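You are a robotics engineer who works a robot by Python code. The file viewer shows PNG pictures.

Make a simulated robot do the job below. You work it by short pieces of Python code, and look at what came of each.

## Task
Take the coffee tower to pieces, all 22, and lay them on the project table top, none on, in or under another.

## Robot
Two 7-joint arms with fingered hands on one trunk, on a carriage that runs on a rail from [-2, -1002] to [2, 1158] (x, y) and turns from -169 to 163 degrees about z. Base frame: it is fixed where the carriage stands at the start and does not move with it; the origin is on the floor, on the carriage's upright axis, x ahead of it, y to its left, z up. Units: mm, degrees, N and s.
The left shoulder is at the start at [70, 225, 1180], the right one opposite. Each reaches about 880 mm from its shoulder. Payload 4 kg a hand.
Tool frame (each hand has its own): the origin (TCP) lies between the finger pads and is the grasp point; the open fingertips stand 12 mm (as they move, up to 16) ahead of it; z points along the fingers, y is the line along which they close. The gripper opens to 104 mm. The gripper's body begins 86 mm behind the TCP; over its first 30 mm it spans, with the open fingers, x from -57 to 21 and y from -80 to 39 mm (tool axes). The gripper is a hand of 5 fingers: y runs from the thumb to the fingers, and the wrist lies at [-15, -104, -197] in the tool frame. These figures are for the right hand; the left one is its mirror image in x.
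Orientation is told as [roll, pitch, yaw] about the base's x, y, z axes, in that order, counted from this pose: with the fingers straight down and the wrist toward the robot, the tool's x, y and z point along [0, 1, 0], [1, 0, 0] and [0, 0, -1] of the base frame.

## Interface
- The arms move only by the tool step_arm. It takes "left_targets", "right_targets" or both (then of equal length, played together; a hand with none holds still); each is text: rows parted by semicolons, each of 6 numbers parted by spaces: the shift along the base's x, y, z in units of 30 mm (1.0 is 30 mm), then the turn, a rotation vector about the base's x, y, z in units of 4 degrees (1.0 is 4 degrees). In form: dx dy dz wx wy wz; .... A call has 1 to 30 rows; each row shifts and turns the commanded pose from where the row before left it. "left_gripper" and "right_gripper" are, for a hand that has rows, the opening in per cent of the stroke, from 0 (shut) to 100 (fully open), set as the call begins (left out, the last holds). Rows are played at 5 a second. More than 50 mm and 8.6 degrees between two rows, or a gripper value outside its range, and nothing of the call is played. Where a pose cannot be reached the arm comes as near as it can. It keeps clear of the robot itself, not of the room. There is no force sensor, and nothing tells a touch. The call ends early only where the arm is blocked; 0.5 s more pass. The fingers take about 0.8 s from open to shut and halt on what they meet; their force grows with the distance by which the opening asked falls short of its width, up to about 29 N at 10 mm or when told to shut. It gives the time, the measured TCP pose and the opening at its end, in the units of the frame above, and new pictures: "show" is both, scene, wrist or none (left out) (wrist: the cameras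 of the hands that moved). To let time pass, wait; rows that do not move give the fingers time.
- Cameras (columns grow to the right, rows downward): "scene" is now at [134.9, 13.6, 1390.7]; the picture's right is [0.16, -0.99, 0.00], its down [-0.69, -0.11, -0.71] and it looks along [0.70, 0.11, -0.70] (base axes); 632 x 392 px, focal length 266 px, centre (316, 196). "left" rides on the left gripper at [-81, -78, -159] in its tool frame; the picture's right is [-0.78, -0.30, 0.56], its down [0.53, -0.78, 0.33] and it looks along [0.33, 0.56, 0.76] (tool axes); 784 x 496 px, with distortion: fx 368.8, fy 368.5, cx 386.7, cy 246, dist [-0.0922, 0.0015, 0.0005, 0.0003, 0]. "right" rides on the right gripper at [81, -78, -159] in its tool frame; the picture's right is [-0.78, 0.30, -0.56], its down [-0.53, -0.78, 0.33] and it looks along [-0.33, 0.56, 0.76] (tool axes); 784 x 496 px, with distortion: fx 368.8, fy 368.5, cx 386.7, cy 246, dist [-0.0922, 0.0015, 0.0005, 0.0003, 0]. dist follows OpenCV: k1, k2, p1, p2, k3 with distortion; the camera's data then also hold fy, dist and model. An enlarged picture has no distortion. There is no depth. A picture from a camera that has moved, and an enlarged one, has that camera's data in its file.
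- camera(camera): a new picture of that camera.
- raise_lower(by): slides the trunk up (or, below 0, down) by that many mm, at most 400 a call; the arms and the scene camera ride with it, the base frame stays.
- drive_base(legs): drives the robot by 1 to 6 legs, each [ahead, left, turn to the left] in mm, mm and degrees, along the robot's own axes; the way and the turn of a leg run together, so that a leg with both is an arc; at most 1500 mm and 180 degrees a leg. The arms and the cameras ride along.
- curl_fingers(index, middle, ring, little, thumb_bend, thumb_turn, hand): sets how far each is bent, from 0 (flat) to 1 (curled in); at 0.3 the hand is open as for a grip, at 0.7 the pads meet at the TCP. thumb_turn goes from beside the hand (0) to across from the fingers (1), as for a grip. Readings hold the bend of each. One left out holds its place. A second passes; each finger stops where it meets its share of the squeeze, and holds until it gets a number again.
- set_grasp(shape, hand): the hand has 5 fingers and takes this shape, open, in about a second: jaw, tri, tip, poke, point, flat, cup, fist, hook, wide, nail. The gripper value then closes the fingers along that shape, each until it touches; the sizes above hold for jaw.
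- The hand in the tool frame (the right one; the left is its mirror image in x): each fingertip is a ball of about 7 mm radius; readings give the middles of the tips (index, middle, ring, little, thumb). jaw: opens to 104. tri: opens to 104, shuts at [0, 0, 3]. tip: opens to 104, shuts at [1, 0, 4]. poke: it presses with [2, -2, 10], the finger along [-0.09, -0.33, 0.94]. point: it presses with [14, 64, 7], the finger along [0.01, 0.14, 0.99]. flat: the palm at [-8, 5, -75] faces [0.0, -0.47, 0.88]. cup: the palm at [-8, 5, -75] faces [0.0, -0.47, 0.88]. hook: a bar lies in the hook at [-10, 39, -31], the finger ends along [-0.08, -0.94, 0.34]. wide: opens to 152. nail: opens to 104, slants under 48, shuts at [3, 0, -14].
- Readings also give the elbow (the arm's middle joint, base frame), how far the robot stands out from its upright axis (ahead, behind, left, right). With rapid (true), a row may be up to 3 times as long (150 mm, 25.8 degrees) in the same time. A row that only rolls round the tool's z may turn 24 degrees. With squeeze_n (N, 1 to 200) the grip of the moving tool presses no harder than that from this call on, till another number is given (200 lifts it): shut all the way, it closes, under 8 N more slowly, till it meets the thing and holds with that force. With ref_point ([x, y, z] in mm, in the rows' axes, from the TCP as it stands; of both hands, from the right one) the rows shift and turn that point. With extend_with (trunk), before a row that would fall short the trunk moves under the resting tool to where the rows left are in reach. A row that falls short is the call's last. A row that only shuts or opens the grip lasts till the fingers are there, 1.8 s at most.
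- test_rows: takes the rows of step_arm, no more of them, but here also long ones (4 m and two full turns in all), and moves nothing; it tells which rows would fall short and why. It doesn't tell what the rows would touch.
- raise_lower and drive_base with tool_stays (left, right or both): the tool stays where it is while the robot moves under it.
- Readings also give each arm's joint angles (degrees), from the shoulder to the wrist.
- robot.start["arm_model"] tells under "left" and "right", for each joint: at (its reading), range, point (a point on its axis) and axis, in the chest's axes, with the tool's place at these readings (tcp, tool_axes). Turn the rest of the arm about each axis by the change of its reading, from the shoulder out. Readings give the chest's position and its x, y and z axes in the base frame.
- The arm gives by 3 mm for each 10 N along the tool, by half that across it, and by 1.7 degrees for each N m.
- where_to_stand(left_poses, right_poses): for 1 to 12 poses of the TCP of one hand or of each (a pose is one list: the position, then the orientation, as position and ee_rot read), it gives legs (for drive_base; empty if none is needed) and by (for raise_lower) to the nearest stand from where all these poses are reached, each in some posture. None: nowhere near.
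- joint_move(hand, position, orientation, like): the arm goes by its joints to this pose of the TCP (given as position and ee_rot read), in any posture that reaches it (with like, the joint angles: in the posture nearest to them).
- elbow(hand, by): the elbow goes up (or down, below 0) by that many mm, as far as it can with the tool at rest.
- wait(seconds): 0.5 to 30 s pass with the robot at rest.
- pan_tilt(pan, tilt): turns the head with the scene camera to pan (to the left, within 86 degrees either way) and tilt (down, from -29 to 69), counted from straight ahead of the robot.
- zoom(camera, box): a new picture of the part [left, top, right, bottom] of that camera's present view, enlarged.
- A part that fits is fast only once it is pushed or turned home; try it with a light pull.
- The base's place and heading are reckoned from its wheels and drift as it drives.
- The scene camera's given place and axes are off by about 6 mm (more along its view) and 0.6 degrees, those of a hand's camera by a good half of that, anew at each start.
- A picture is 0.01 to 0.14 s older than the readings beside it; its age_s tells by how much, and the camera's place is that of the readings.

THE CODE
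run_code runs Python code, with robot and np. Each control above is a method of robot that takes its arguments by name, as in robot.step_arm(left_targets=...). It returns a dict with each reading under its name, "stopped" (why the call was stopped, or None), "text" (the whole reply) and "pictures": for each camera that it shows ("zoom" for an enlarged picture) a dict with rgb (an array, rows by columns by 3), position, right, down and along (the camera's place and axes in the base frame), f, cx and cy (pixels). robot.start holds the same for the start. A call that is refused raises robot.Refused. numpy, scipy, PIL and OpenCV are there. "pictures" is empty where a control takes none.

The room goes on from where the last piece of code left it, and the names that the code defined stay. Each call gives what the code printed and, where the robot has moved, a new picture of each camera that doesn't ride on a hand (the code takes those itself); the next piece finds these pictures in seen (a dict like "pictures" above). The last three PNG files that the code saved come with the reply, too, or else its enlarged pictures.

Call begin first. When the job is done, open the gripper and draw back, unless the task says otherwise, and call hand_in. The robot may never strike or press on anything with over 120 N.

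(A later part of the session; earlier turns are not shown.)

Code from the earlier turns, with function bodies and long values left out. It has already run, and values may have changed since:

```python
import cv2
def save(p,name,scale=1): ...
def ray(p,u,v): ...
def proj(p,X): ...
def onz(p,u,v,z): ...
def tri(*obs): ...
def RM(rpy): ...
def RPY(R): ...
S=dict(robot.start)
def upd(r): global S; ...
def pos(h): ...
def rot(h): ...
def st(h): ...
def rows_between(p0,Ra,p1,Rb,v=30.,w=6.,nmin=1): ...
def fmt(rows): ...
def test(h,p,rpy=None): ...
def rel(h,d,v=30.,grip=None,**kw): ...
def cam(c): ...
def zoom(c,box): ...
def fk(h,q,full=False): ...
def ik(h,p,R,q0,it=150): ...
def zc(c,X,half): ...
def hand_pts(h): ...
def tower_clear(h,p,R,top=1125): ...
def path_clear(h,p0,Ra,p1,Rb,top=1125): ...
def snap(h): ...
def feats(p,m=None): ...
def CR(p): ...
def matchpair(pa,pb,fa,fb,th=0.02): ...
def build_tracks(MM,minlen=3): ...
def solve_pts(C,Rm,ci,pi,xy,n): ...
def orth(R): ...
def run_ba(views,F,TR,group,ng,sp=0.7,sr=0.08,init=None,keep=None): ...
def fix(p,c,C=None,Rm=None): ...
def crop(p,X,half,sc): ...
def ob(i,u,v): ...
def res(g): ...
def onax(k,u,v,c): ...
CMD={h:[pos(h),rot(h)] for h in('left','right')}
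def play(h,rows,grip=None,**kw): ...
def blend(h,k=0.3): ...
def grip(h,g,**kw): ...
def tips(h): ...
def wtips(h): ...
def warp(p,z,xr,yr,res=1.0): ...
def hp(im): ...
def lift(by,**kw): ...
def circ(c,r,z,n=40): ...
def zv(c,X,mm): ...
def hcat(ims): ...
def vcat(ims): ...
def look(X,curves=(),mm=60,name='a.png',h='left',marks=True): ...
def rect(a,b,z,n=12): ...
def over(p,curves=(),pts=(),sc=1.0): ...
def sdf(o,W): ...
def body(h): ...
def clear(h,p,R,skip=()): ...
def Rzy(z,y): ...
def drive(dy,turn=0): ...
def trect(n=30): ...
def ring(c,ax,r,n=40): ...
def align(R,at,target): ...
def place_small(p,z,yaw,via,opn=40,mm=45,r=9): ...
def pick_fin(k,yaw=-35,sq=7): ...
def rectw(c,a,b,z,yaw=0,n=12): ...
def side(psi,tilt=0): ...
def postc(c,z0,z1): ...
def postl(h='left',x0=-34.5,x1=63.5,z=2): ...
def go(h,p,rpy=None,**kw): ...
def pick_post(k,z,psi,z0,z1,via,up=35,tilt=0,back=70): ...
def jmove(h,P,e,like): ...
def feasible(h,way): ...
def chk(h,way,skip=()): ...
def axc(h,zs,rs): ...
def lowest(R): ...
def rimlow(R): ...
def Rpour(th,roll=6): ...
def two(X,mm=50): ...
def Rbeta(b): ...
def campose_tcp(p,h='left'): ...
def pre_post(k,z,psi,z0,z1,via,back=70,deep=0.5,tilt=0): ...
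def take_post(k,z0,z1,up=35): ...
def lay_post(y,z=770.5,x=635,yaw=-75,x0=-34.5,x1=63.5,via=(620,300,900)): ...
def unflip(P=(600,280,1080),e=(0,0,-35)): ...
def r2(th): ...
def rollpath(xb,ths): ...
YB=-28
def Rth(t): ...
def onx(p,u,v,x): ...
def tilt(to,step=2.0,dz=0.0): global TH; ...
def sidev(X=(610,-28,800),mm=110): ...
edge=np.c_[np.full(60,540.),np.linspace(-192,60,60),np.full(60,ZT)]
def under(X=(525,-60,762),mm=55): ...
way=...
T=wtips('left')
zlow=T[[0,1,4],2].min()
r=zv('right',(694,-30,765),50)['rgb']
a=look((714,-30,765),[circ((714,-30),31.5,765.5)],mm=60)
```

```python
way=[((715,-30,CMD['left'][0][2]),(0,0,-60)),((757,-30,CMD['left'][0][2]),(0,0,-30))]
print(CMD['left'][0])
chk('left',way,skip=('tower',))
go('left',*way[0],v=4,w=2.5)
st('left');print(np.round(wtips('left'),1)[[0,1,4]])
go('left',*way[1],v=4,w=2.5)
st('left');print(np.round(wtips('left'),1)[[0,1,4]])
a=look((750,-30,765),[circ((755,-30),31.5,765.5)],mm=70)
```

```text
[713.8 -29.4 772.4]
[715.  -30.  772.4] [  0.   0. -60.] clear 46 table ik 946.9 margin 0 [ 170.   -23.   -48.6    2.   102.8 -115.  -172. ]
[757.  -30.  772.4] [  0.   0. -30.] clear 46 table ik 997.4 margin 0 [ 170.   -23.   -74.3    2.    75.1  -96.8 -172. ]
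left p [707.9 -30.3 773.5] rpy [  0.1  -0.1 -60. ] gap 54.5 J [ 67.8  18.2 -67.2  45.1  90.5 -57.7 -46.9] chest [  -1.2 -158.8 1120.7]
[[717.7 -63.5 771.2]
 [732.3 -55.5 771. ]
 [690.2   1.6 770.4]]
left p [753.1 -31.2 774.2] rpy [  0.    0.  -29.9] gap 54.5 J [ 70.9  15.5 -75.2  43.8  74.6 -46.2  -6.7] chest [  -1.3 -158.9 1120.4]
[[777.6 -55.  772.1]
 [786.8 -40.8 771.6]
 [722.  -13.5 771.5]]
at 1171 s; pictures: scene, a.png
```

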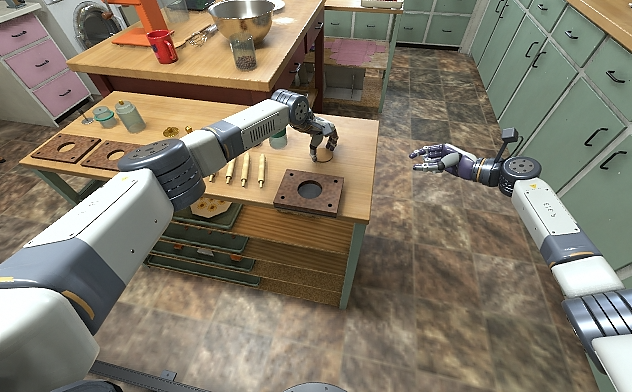

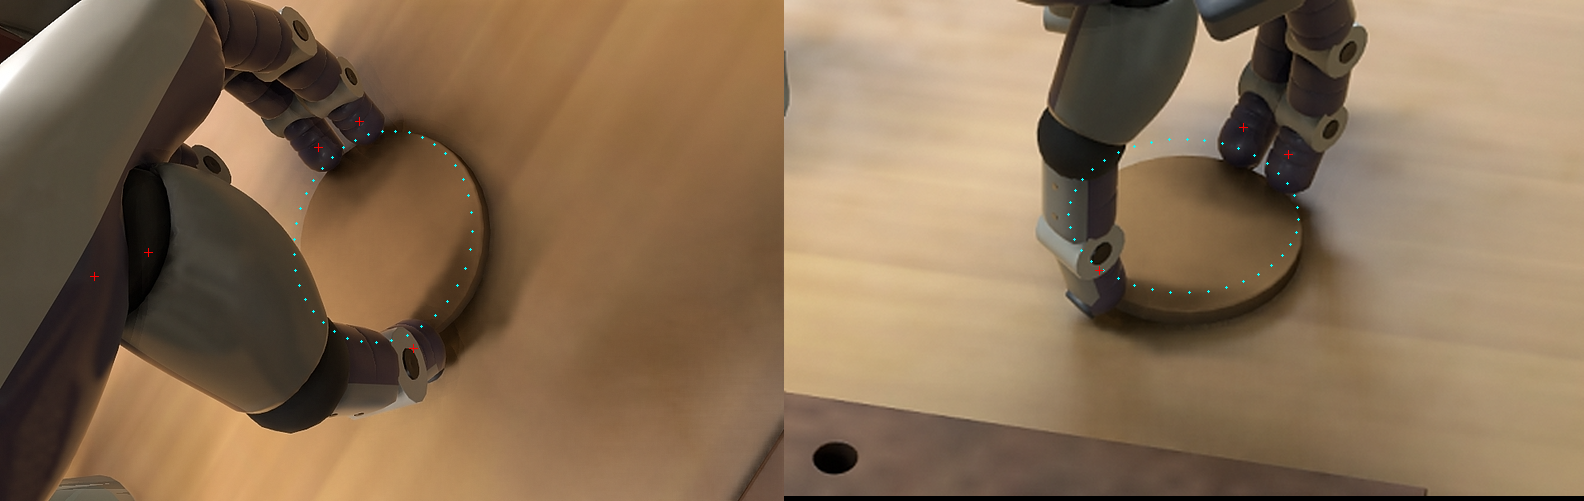

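```python
grip('left',75)
rel('left',(0,0,25),v=5)
way=[((750,-30,870),(0,0,-30)),((600,-29,900),(0,-10,-10)),((500,-31,860),(0,-45,0)),((495,-31,779),(0,-45,0)),((545,-31,779),(0,-45,0))]
chk('left',way,skip=('tower',))
for P,e in way[:3]: go('left',P,e,v=25,w=5)
grip('left',0,squeeze_n=12)
go('left',*way[3],v=12)
st('left');print(np.round(wtips('left'),1))
a=look((560,-29,775),[rectw((586,-29),62.5,82.5,786,0,25),edge,circ((751,-31),31.5,765.5)],mm=110)
```

```text
[750. -30. 870.] [  0.   0. -30.] clear 71 table ik 0.0 margin 41 [ 74.2  18.  -64.4  52.6  67.1 -59.5  -2.6]
[600. -29. 900.] [  0. -10. -10.] clear 109 carafe ik 0.0 margin 34 [ 68.4  40.3 -70.9 109.6  37.9 -71.6  56.4]
[500. -31. 860.] [  0. -45.   0.] clear 139 table ik 0.0 margin 13 [ 19.9  38.6 -58.6 131.1 -38.4 -71.   72.2]
[495. -31. 779.] [  0. -45.   0.] clear 79 table ik 0.0 margin 24 [  1.2  30.3 -46.2 120.4 -52.4 -53.3  74. ]
[545. -31. 779.] [  0. -45.   0.] clear 47 table ik 0.0 margin 30 [  5.6  25.5 -41.9 113.5 -47.4 -48.3  69.8]
left p [494.3 -30.6 779.1] rpy [  0.1 -45.3   0.1] gap 0.0 J [ 42.1  42.7 -94.7 120.4 -44.  -81.6 100.8] chest [  -0.5 -159.  1120. ]
[[498.6 -39.3 778.1]
 [498.9 -22.1 779.4]
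 [444.8  -5.7 822.1]
 [440.9   6.  825. ]
 [494.9 -30.7 776.1]]
at 1184 s; pictures: scene, a.png
```

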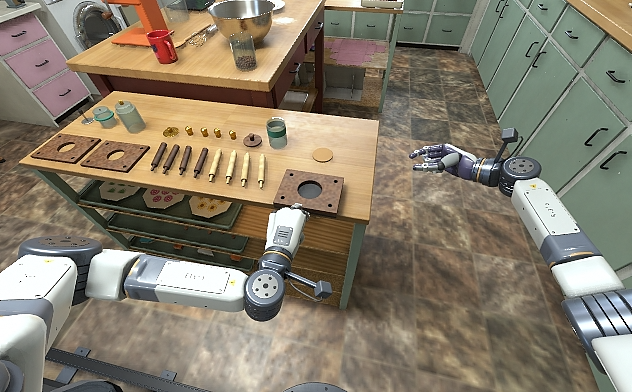

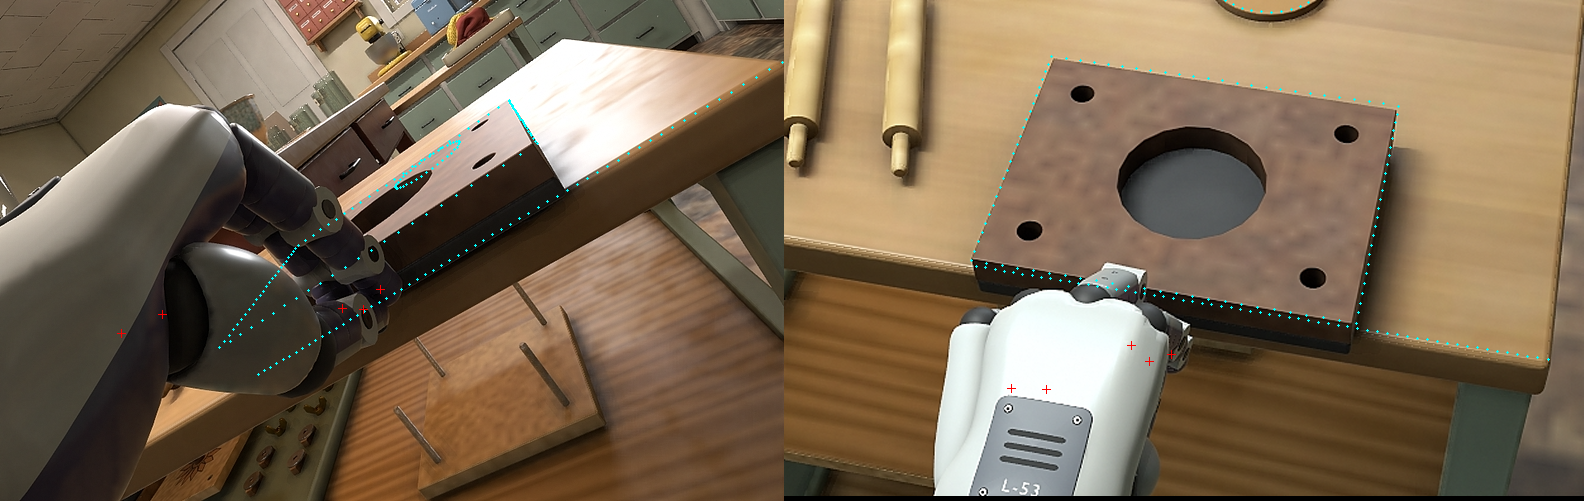

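```python
go('left',(505,-29.5,778),(0,-45,0),v=5)
go('left',(532,-29.5,778),(0,-45,0),v=2.5)
st('left');print(np.round(wtips('left'),1)[[0,1,4]])
a=look((590,-29,775),[rectw((606,-29),62.5,82.5,786,0,25),edge,circ((751,-31),31.5,765.5)],mm=130)
```

```text
left p [527.7 -30.3 778.8] rpy [  0.  -44.9   0.2] gap 0.0 J [ 44.9  41.4 -93.2 116.  -40.1 -77.6 101.5] chest [  -1.5 -159.9 1121.4]
[[530.7 -38.2 777.5]
 [527.1 -21.1 777.2]
 [526.3 -30.5 774.7]]
at 1188 s; pictures: scene, a.png
```

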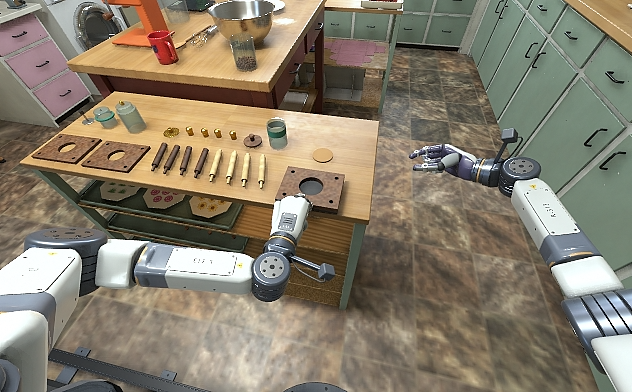

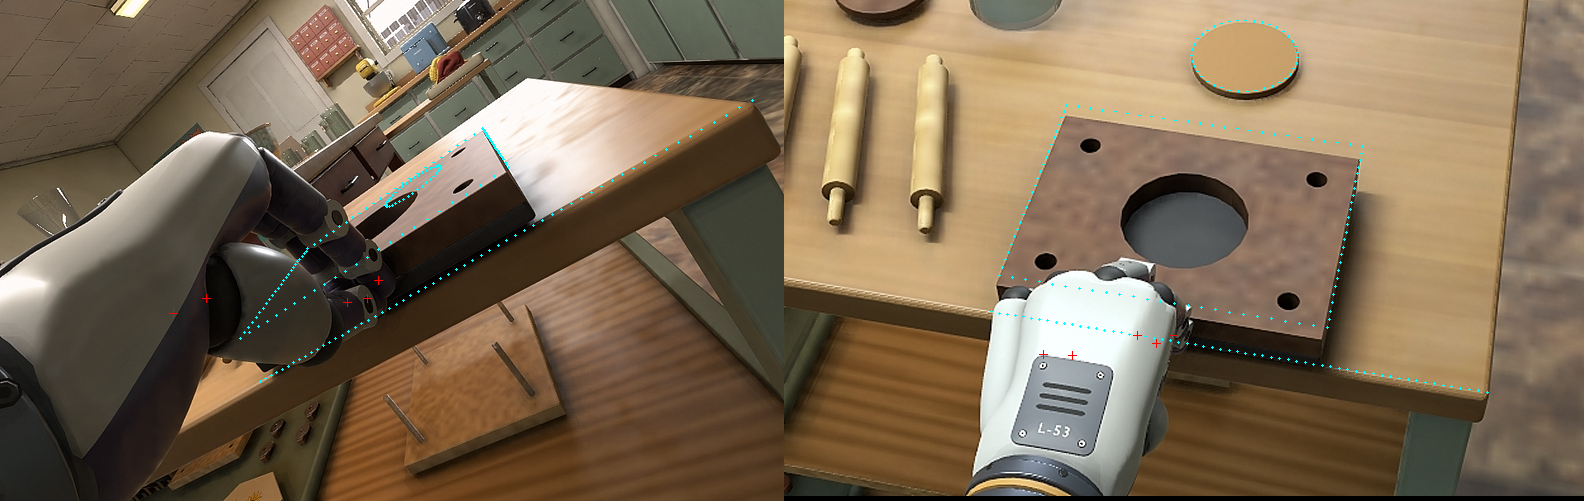

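```python
go('left',(554,-29.5,778),(0,-45,0),v=2.5)
st('left');print(np.round(wtips('left'),1)[[0,1,4]])
rel('left',(-30,0,3),v=6)
rel('left',(-20,0,70),v=20)
a=look((620,-29,775),[rectw((621,-29),62.5,82.5,786,0,25),edge,circ((751,-31),31.5,765.5)],mm=130,marks=False)
```

```text
left p [549.6 -31.8 779.2] rpy [ -0.1 -44.9   0.1] gap 0.0 J [ 45.9  40.3 -91.6 112.6 -38.4 -74.7 101.6] chest [  -2.5 -158.7 1120.2]
[[552.6 -39.7 777.9]
 [549.  -22.6 777.6]
 [548.2 -32.  775.1]]
at 1193 s; pictures: scene, a.png
```

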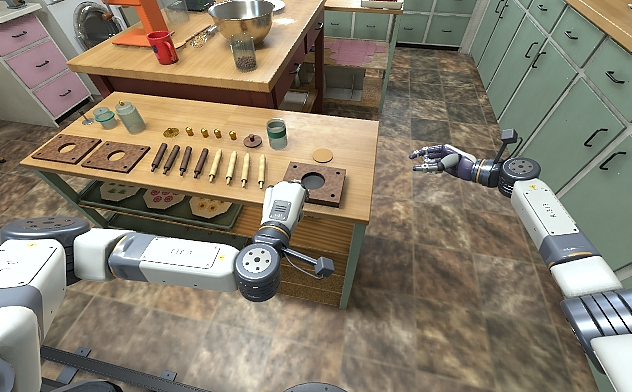

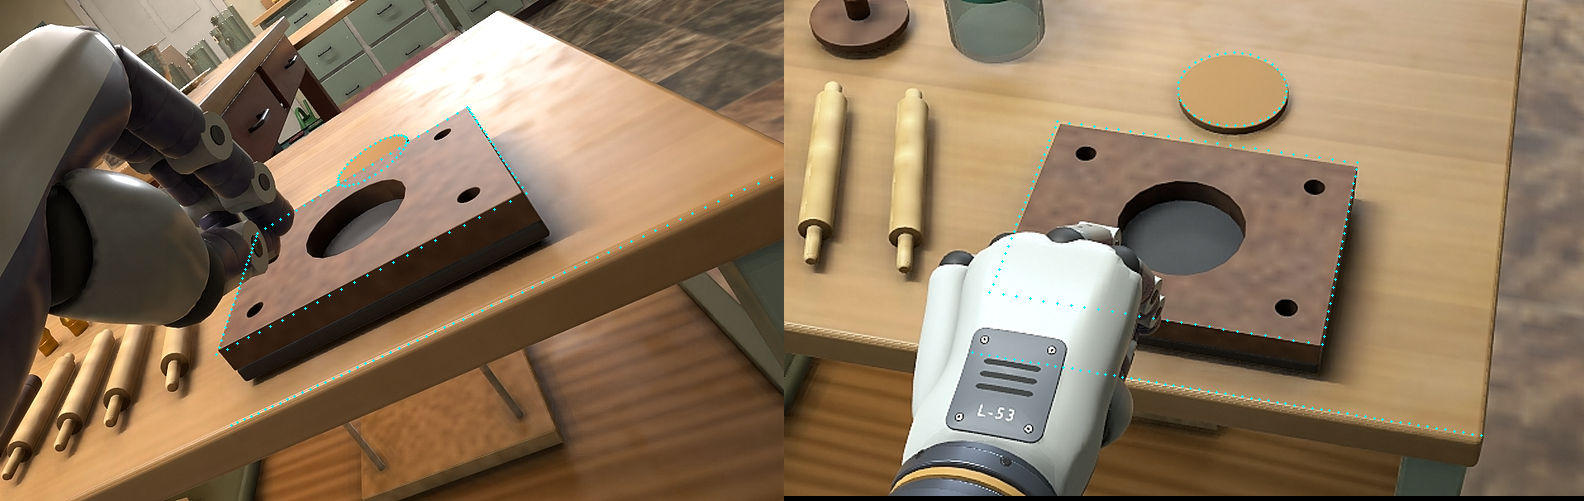

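```python
wl=[((500,0,940),(0,-35,0)),((450,150,1060),(0,-25,10)),((410,280,1170),(0,-20,20))]
wr=[((620,-380,920),(55,10,5)),((520,-480,1050),(20,0,0)),((410,-600,1170),(0,-20,-20))]
chk('left',wl,skip=('tower',));chk('right',wr,skip=('tower',))
for P,e in wl: go('left',P,e,v=30,w=6)
for P,e in wr: go('right',P,e,v=30,w=6)
grip('left',100);grip('right',100)
st('left');st('right')
```

```text
[500.   0. 940.] [  0. -35.   0.] clear 131 table ik 0.0 margin 3 [ 29.1  39.6 -44.7 141.3  -7.4 -84.5  56.3]
[ 450.  150. 1060.] [ -0. -25.  10.] clear 216 table ik 14.6 margin 0 [ 64.8  79.9 -43.5 144.   47.1 -84.3  69.1]
[ 410.  280. 1170.] [  0. -20.  20.] clear 340 posts ik 0.0 margin 15 [ 66.2  94.8 -22.9 129.2  74.1 -86.9  49.9]
left hand would fall short: row 3, 4, 5, 6, 7, 8 (row 3: joint 4 at its end (1 is at the shoulder); short by 27.0 mm and 2.0 degrees; another posture of the arm reaches the last pose; with extend_with the robot looks for a place from which the rows are in reach)
left fingertips at the last pose, as now bent (base frame): [[419.0, 273.0, 1167.0], [412.0, 290.0, 1168.0], [379.0, 295.0, 1230.0], [373
Traceback (most recent call last):
  File "code155", line 3, in <module>
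    chk('left',wl,skip=('tower',));chk('right',wr,skip=('tower',))
    ~~~^^^^^^^^^^^^^^^^^^^^^^^^^^^
  File "code60", line 11, in chk
    _chk(h,way,skip);feasible(h,way)
                     ~~~~~~~~^^^^^^^
  File "code60", line 8, in feasible
    if not t.startswith('every row'): print(t[:400]);raise RuntimeError('not in reach')
                                                     ^^^^^^^^^^^^^^^^^^^^^^^^^^^^^^^^^^
RuntimeError: not in reach
at 1193 s; pictures: scene
```

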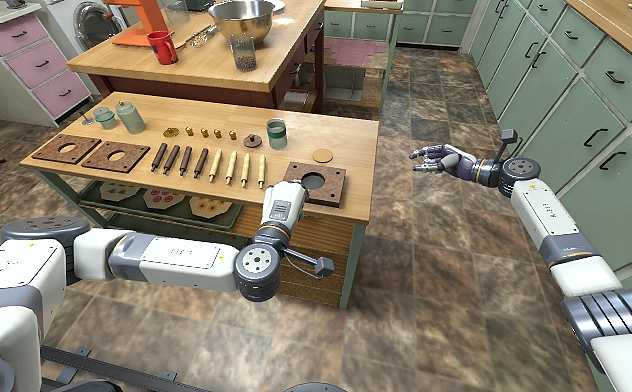

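```python
wl=[((540,0,950),(0,-25,0)),((520,170,1060),(0,-20,10)),((420,300,1160),(0,-20,20))]
chk('left',wl,skip=('tower',));chk('right',wr,skip=('tower',))
for P,e in wl: go('left',P,e,v=30,w=6)
for P,e in wr: go('right',P,e,v=30,w=6)
grip('left',100);grip('right',100)
st('left');st('right')
```

```text
[540.   0. 950.] [  0. -25.   0.] clear 131 table ik 0.0 margin 12 [ 54.2  44.7 -58.1 131.9  15.4 -87.   65.8]
[ 520.  170. 1060.] [ -0. -20.  10.] clear 217 posts ik 0.0 margin 14 [ 83.2  74.3 -64.  129.8  50.7 -78.8  62.4]
[ 420.  300. 1160.] [  0. -20.  20.] clear 320 posts ik 0.0 margin 17 [ 86.5  95.2 -46.  127.   72.1 -84.   46.7]
[ 620. -380.  920.] [55. 10.  5.] clear 146 table ik 0.0 margin 23 [  41.2   51.2  -29.6   86.2  -83.2   61.1 -148.6]
[ 520. -480. 1050.] [20.  0.  0.] clear 278 table ik 0.0 margin 31 [  68.    80.8  -45.9  113.2  -91.    71.  -139.2]
[ 410. -600. 1170.] [ -0. -20. -20.] clear 450 table ik 0.0 margin 14 [  56.3  117.8  -23.   130.1  -96.9   67.3 -128.5]
left p [ 422.9  297.5 1161.8] rpy [  0. -20.  20.] gap 103.5 J [ 87.7  93.6 -46.2 126.1  71.8 -85.4  46.4] chest [  -0.3 -159.3 1118.4]
right p [ 409.3 -597.5 1171.4] rpy [  0.2 -20.2 -20.2] gap 97.9 J [  66.5  107.1  -25.7  129.8 -100.9   79.6 -129.8] chest [  -0.3 -159.3 1118.4]
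at 1210 s; pictures: scene
```

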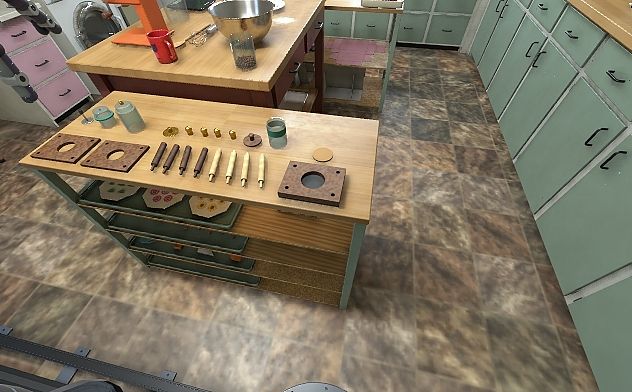

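```python
upd(robot.pan_tilt(pan=35,tilt=42))
A=[zv('scene',X,m) for X,m in [((690,30,770),150),((690,350,770),150),((700,690,780),160)]]
robot.wait(seconds=8)
B=[zv('scene',X,m) for X,m in [((690,30,770),150),((690,350,770),150),((700,690,780),160)]]
for a,b in zip(A,B):
    d=np.abs(cv2.GaussianBlur(a['rgb'].astype(np.float32),(0,0),1.5)-cv2.GaussianBlur(b['rgb'].astype(np.float32),(0,0),1.5)).max(2);print(d.max(),(d>25).sum())
for i,b in enumerate(B): save(cv2.resize(b['rgb'],None,fx=1.8,fy=1.8,interpolation=cv2.INTER_CUBIC),'v%d.png'%i)
```

```text
11.760239 0
8.095287 0
6.97023 0
at 1222 s; pictures: scene, v0.png, v1.png, v2.png
```

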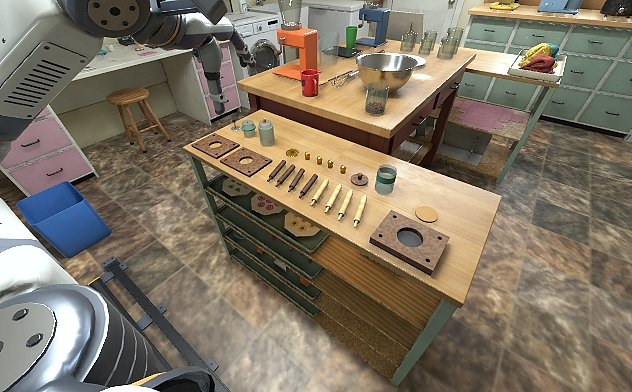

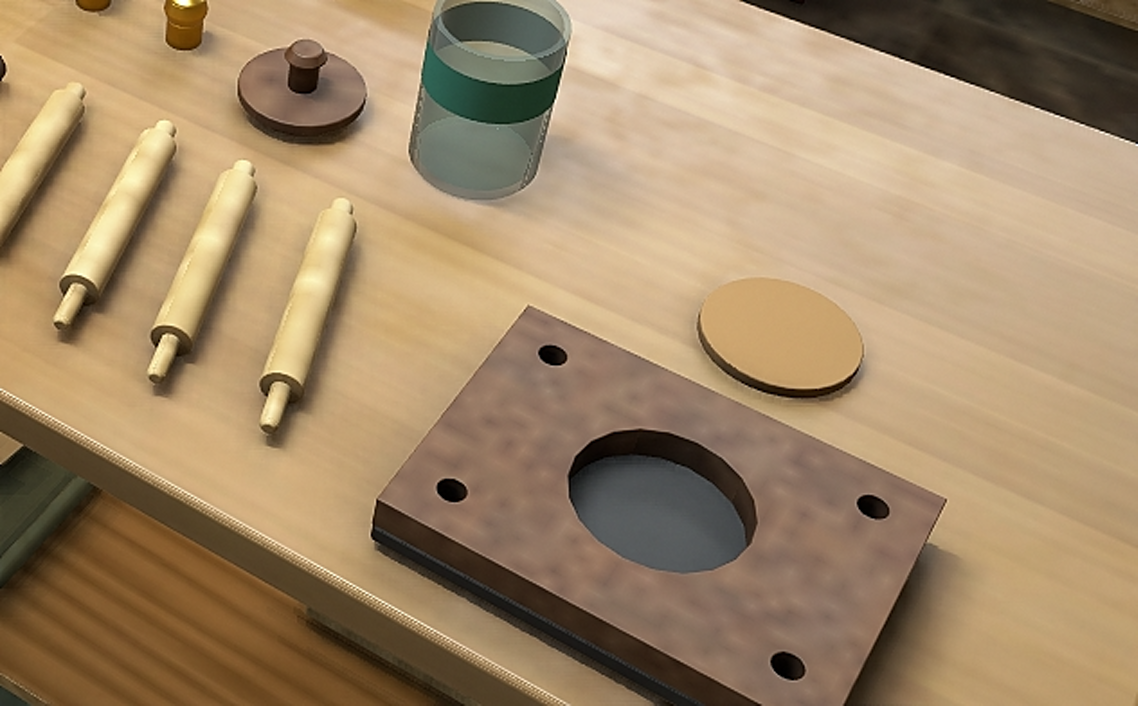

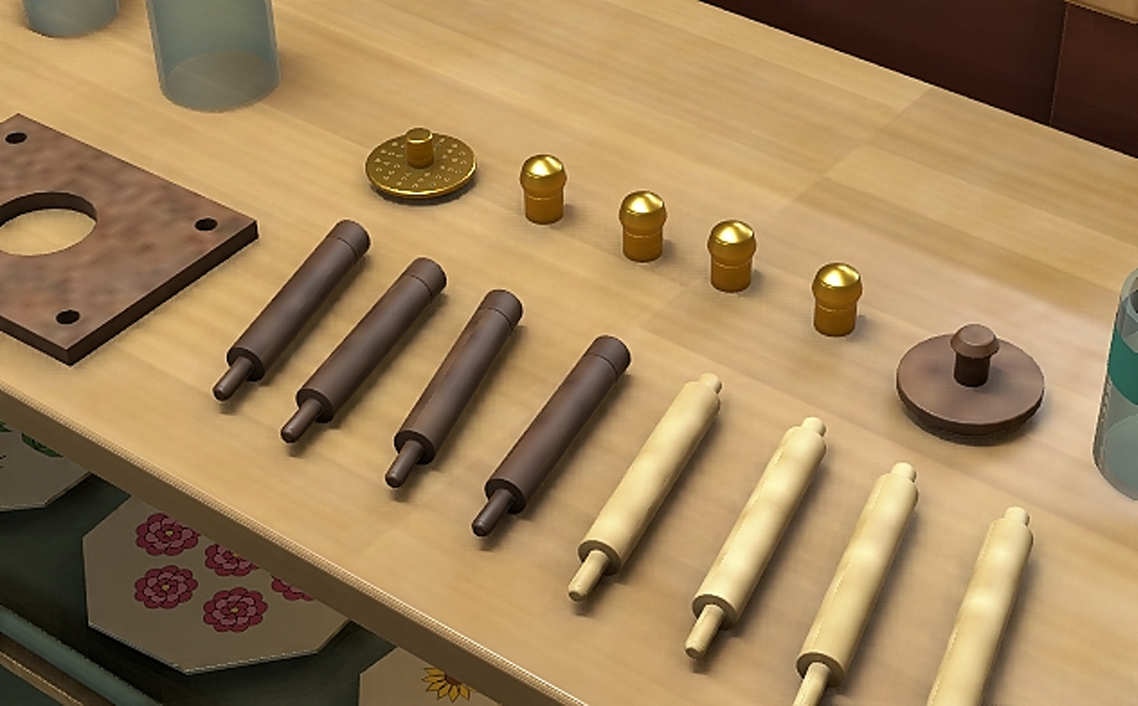

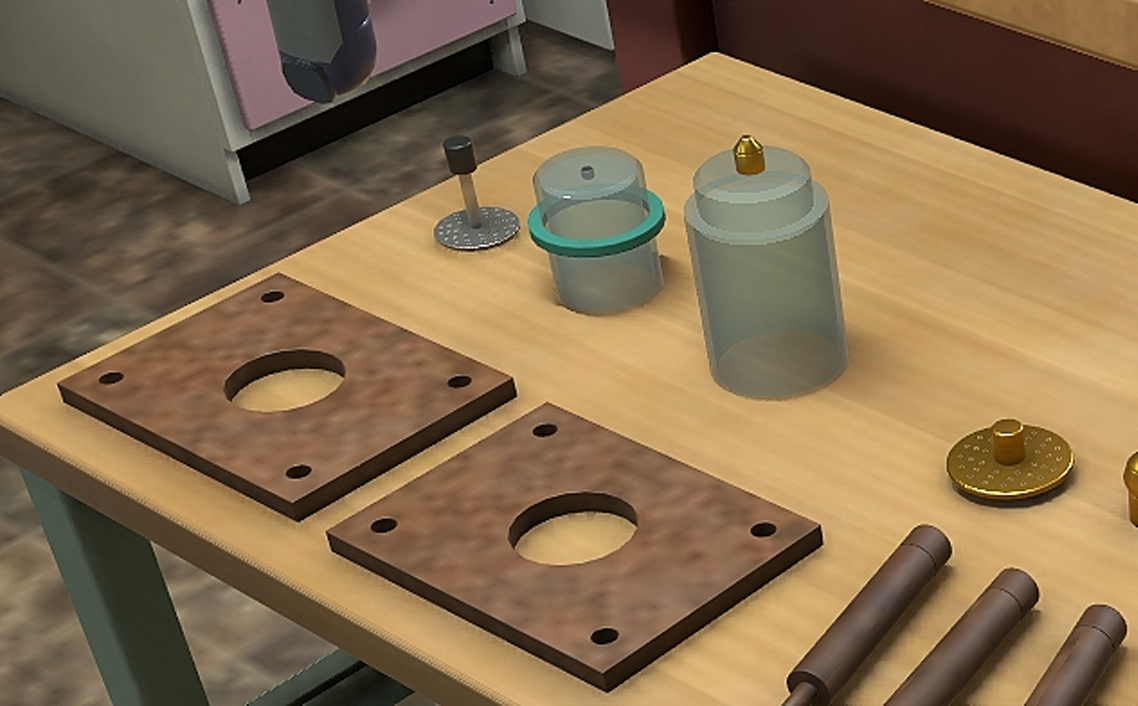

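Request:
hand_in()

```text
Handed in.
```

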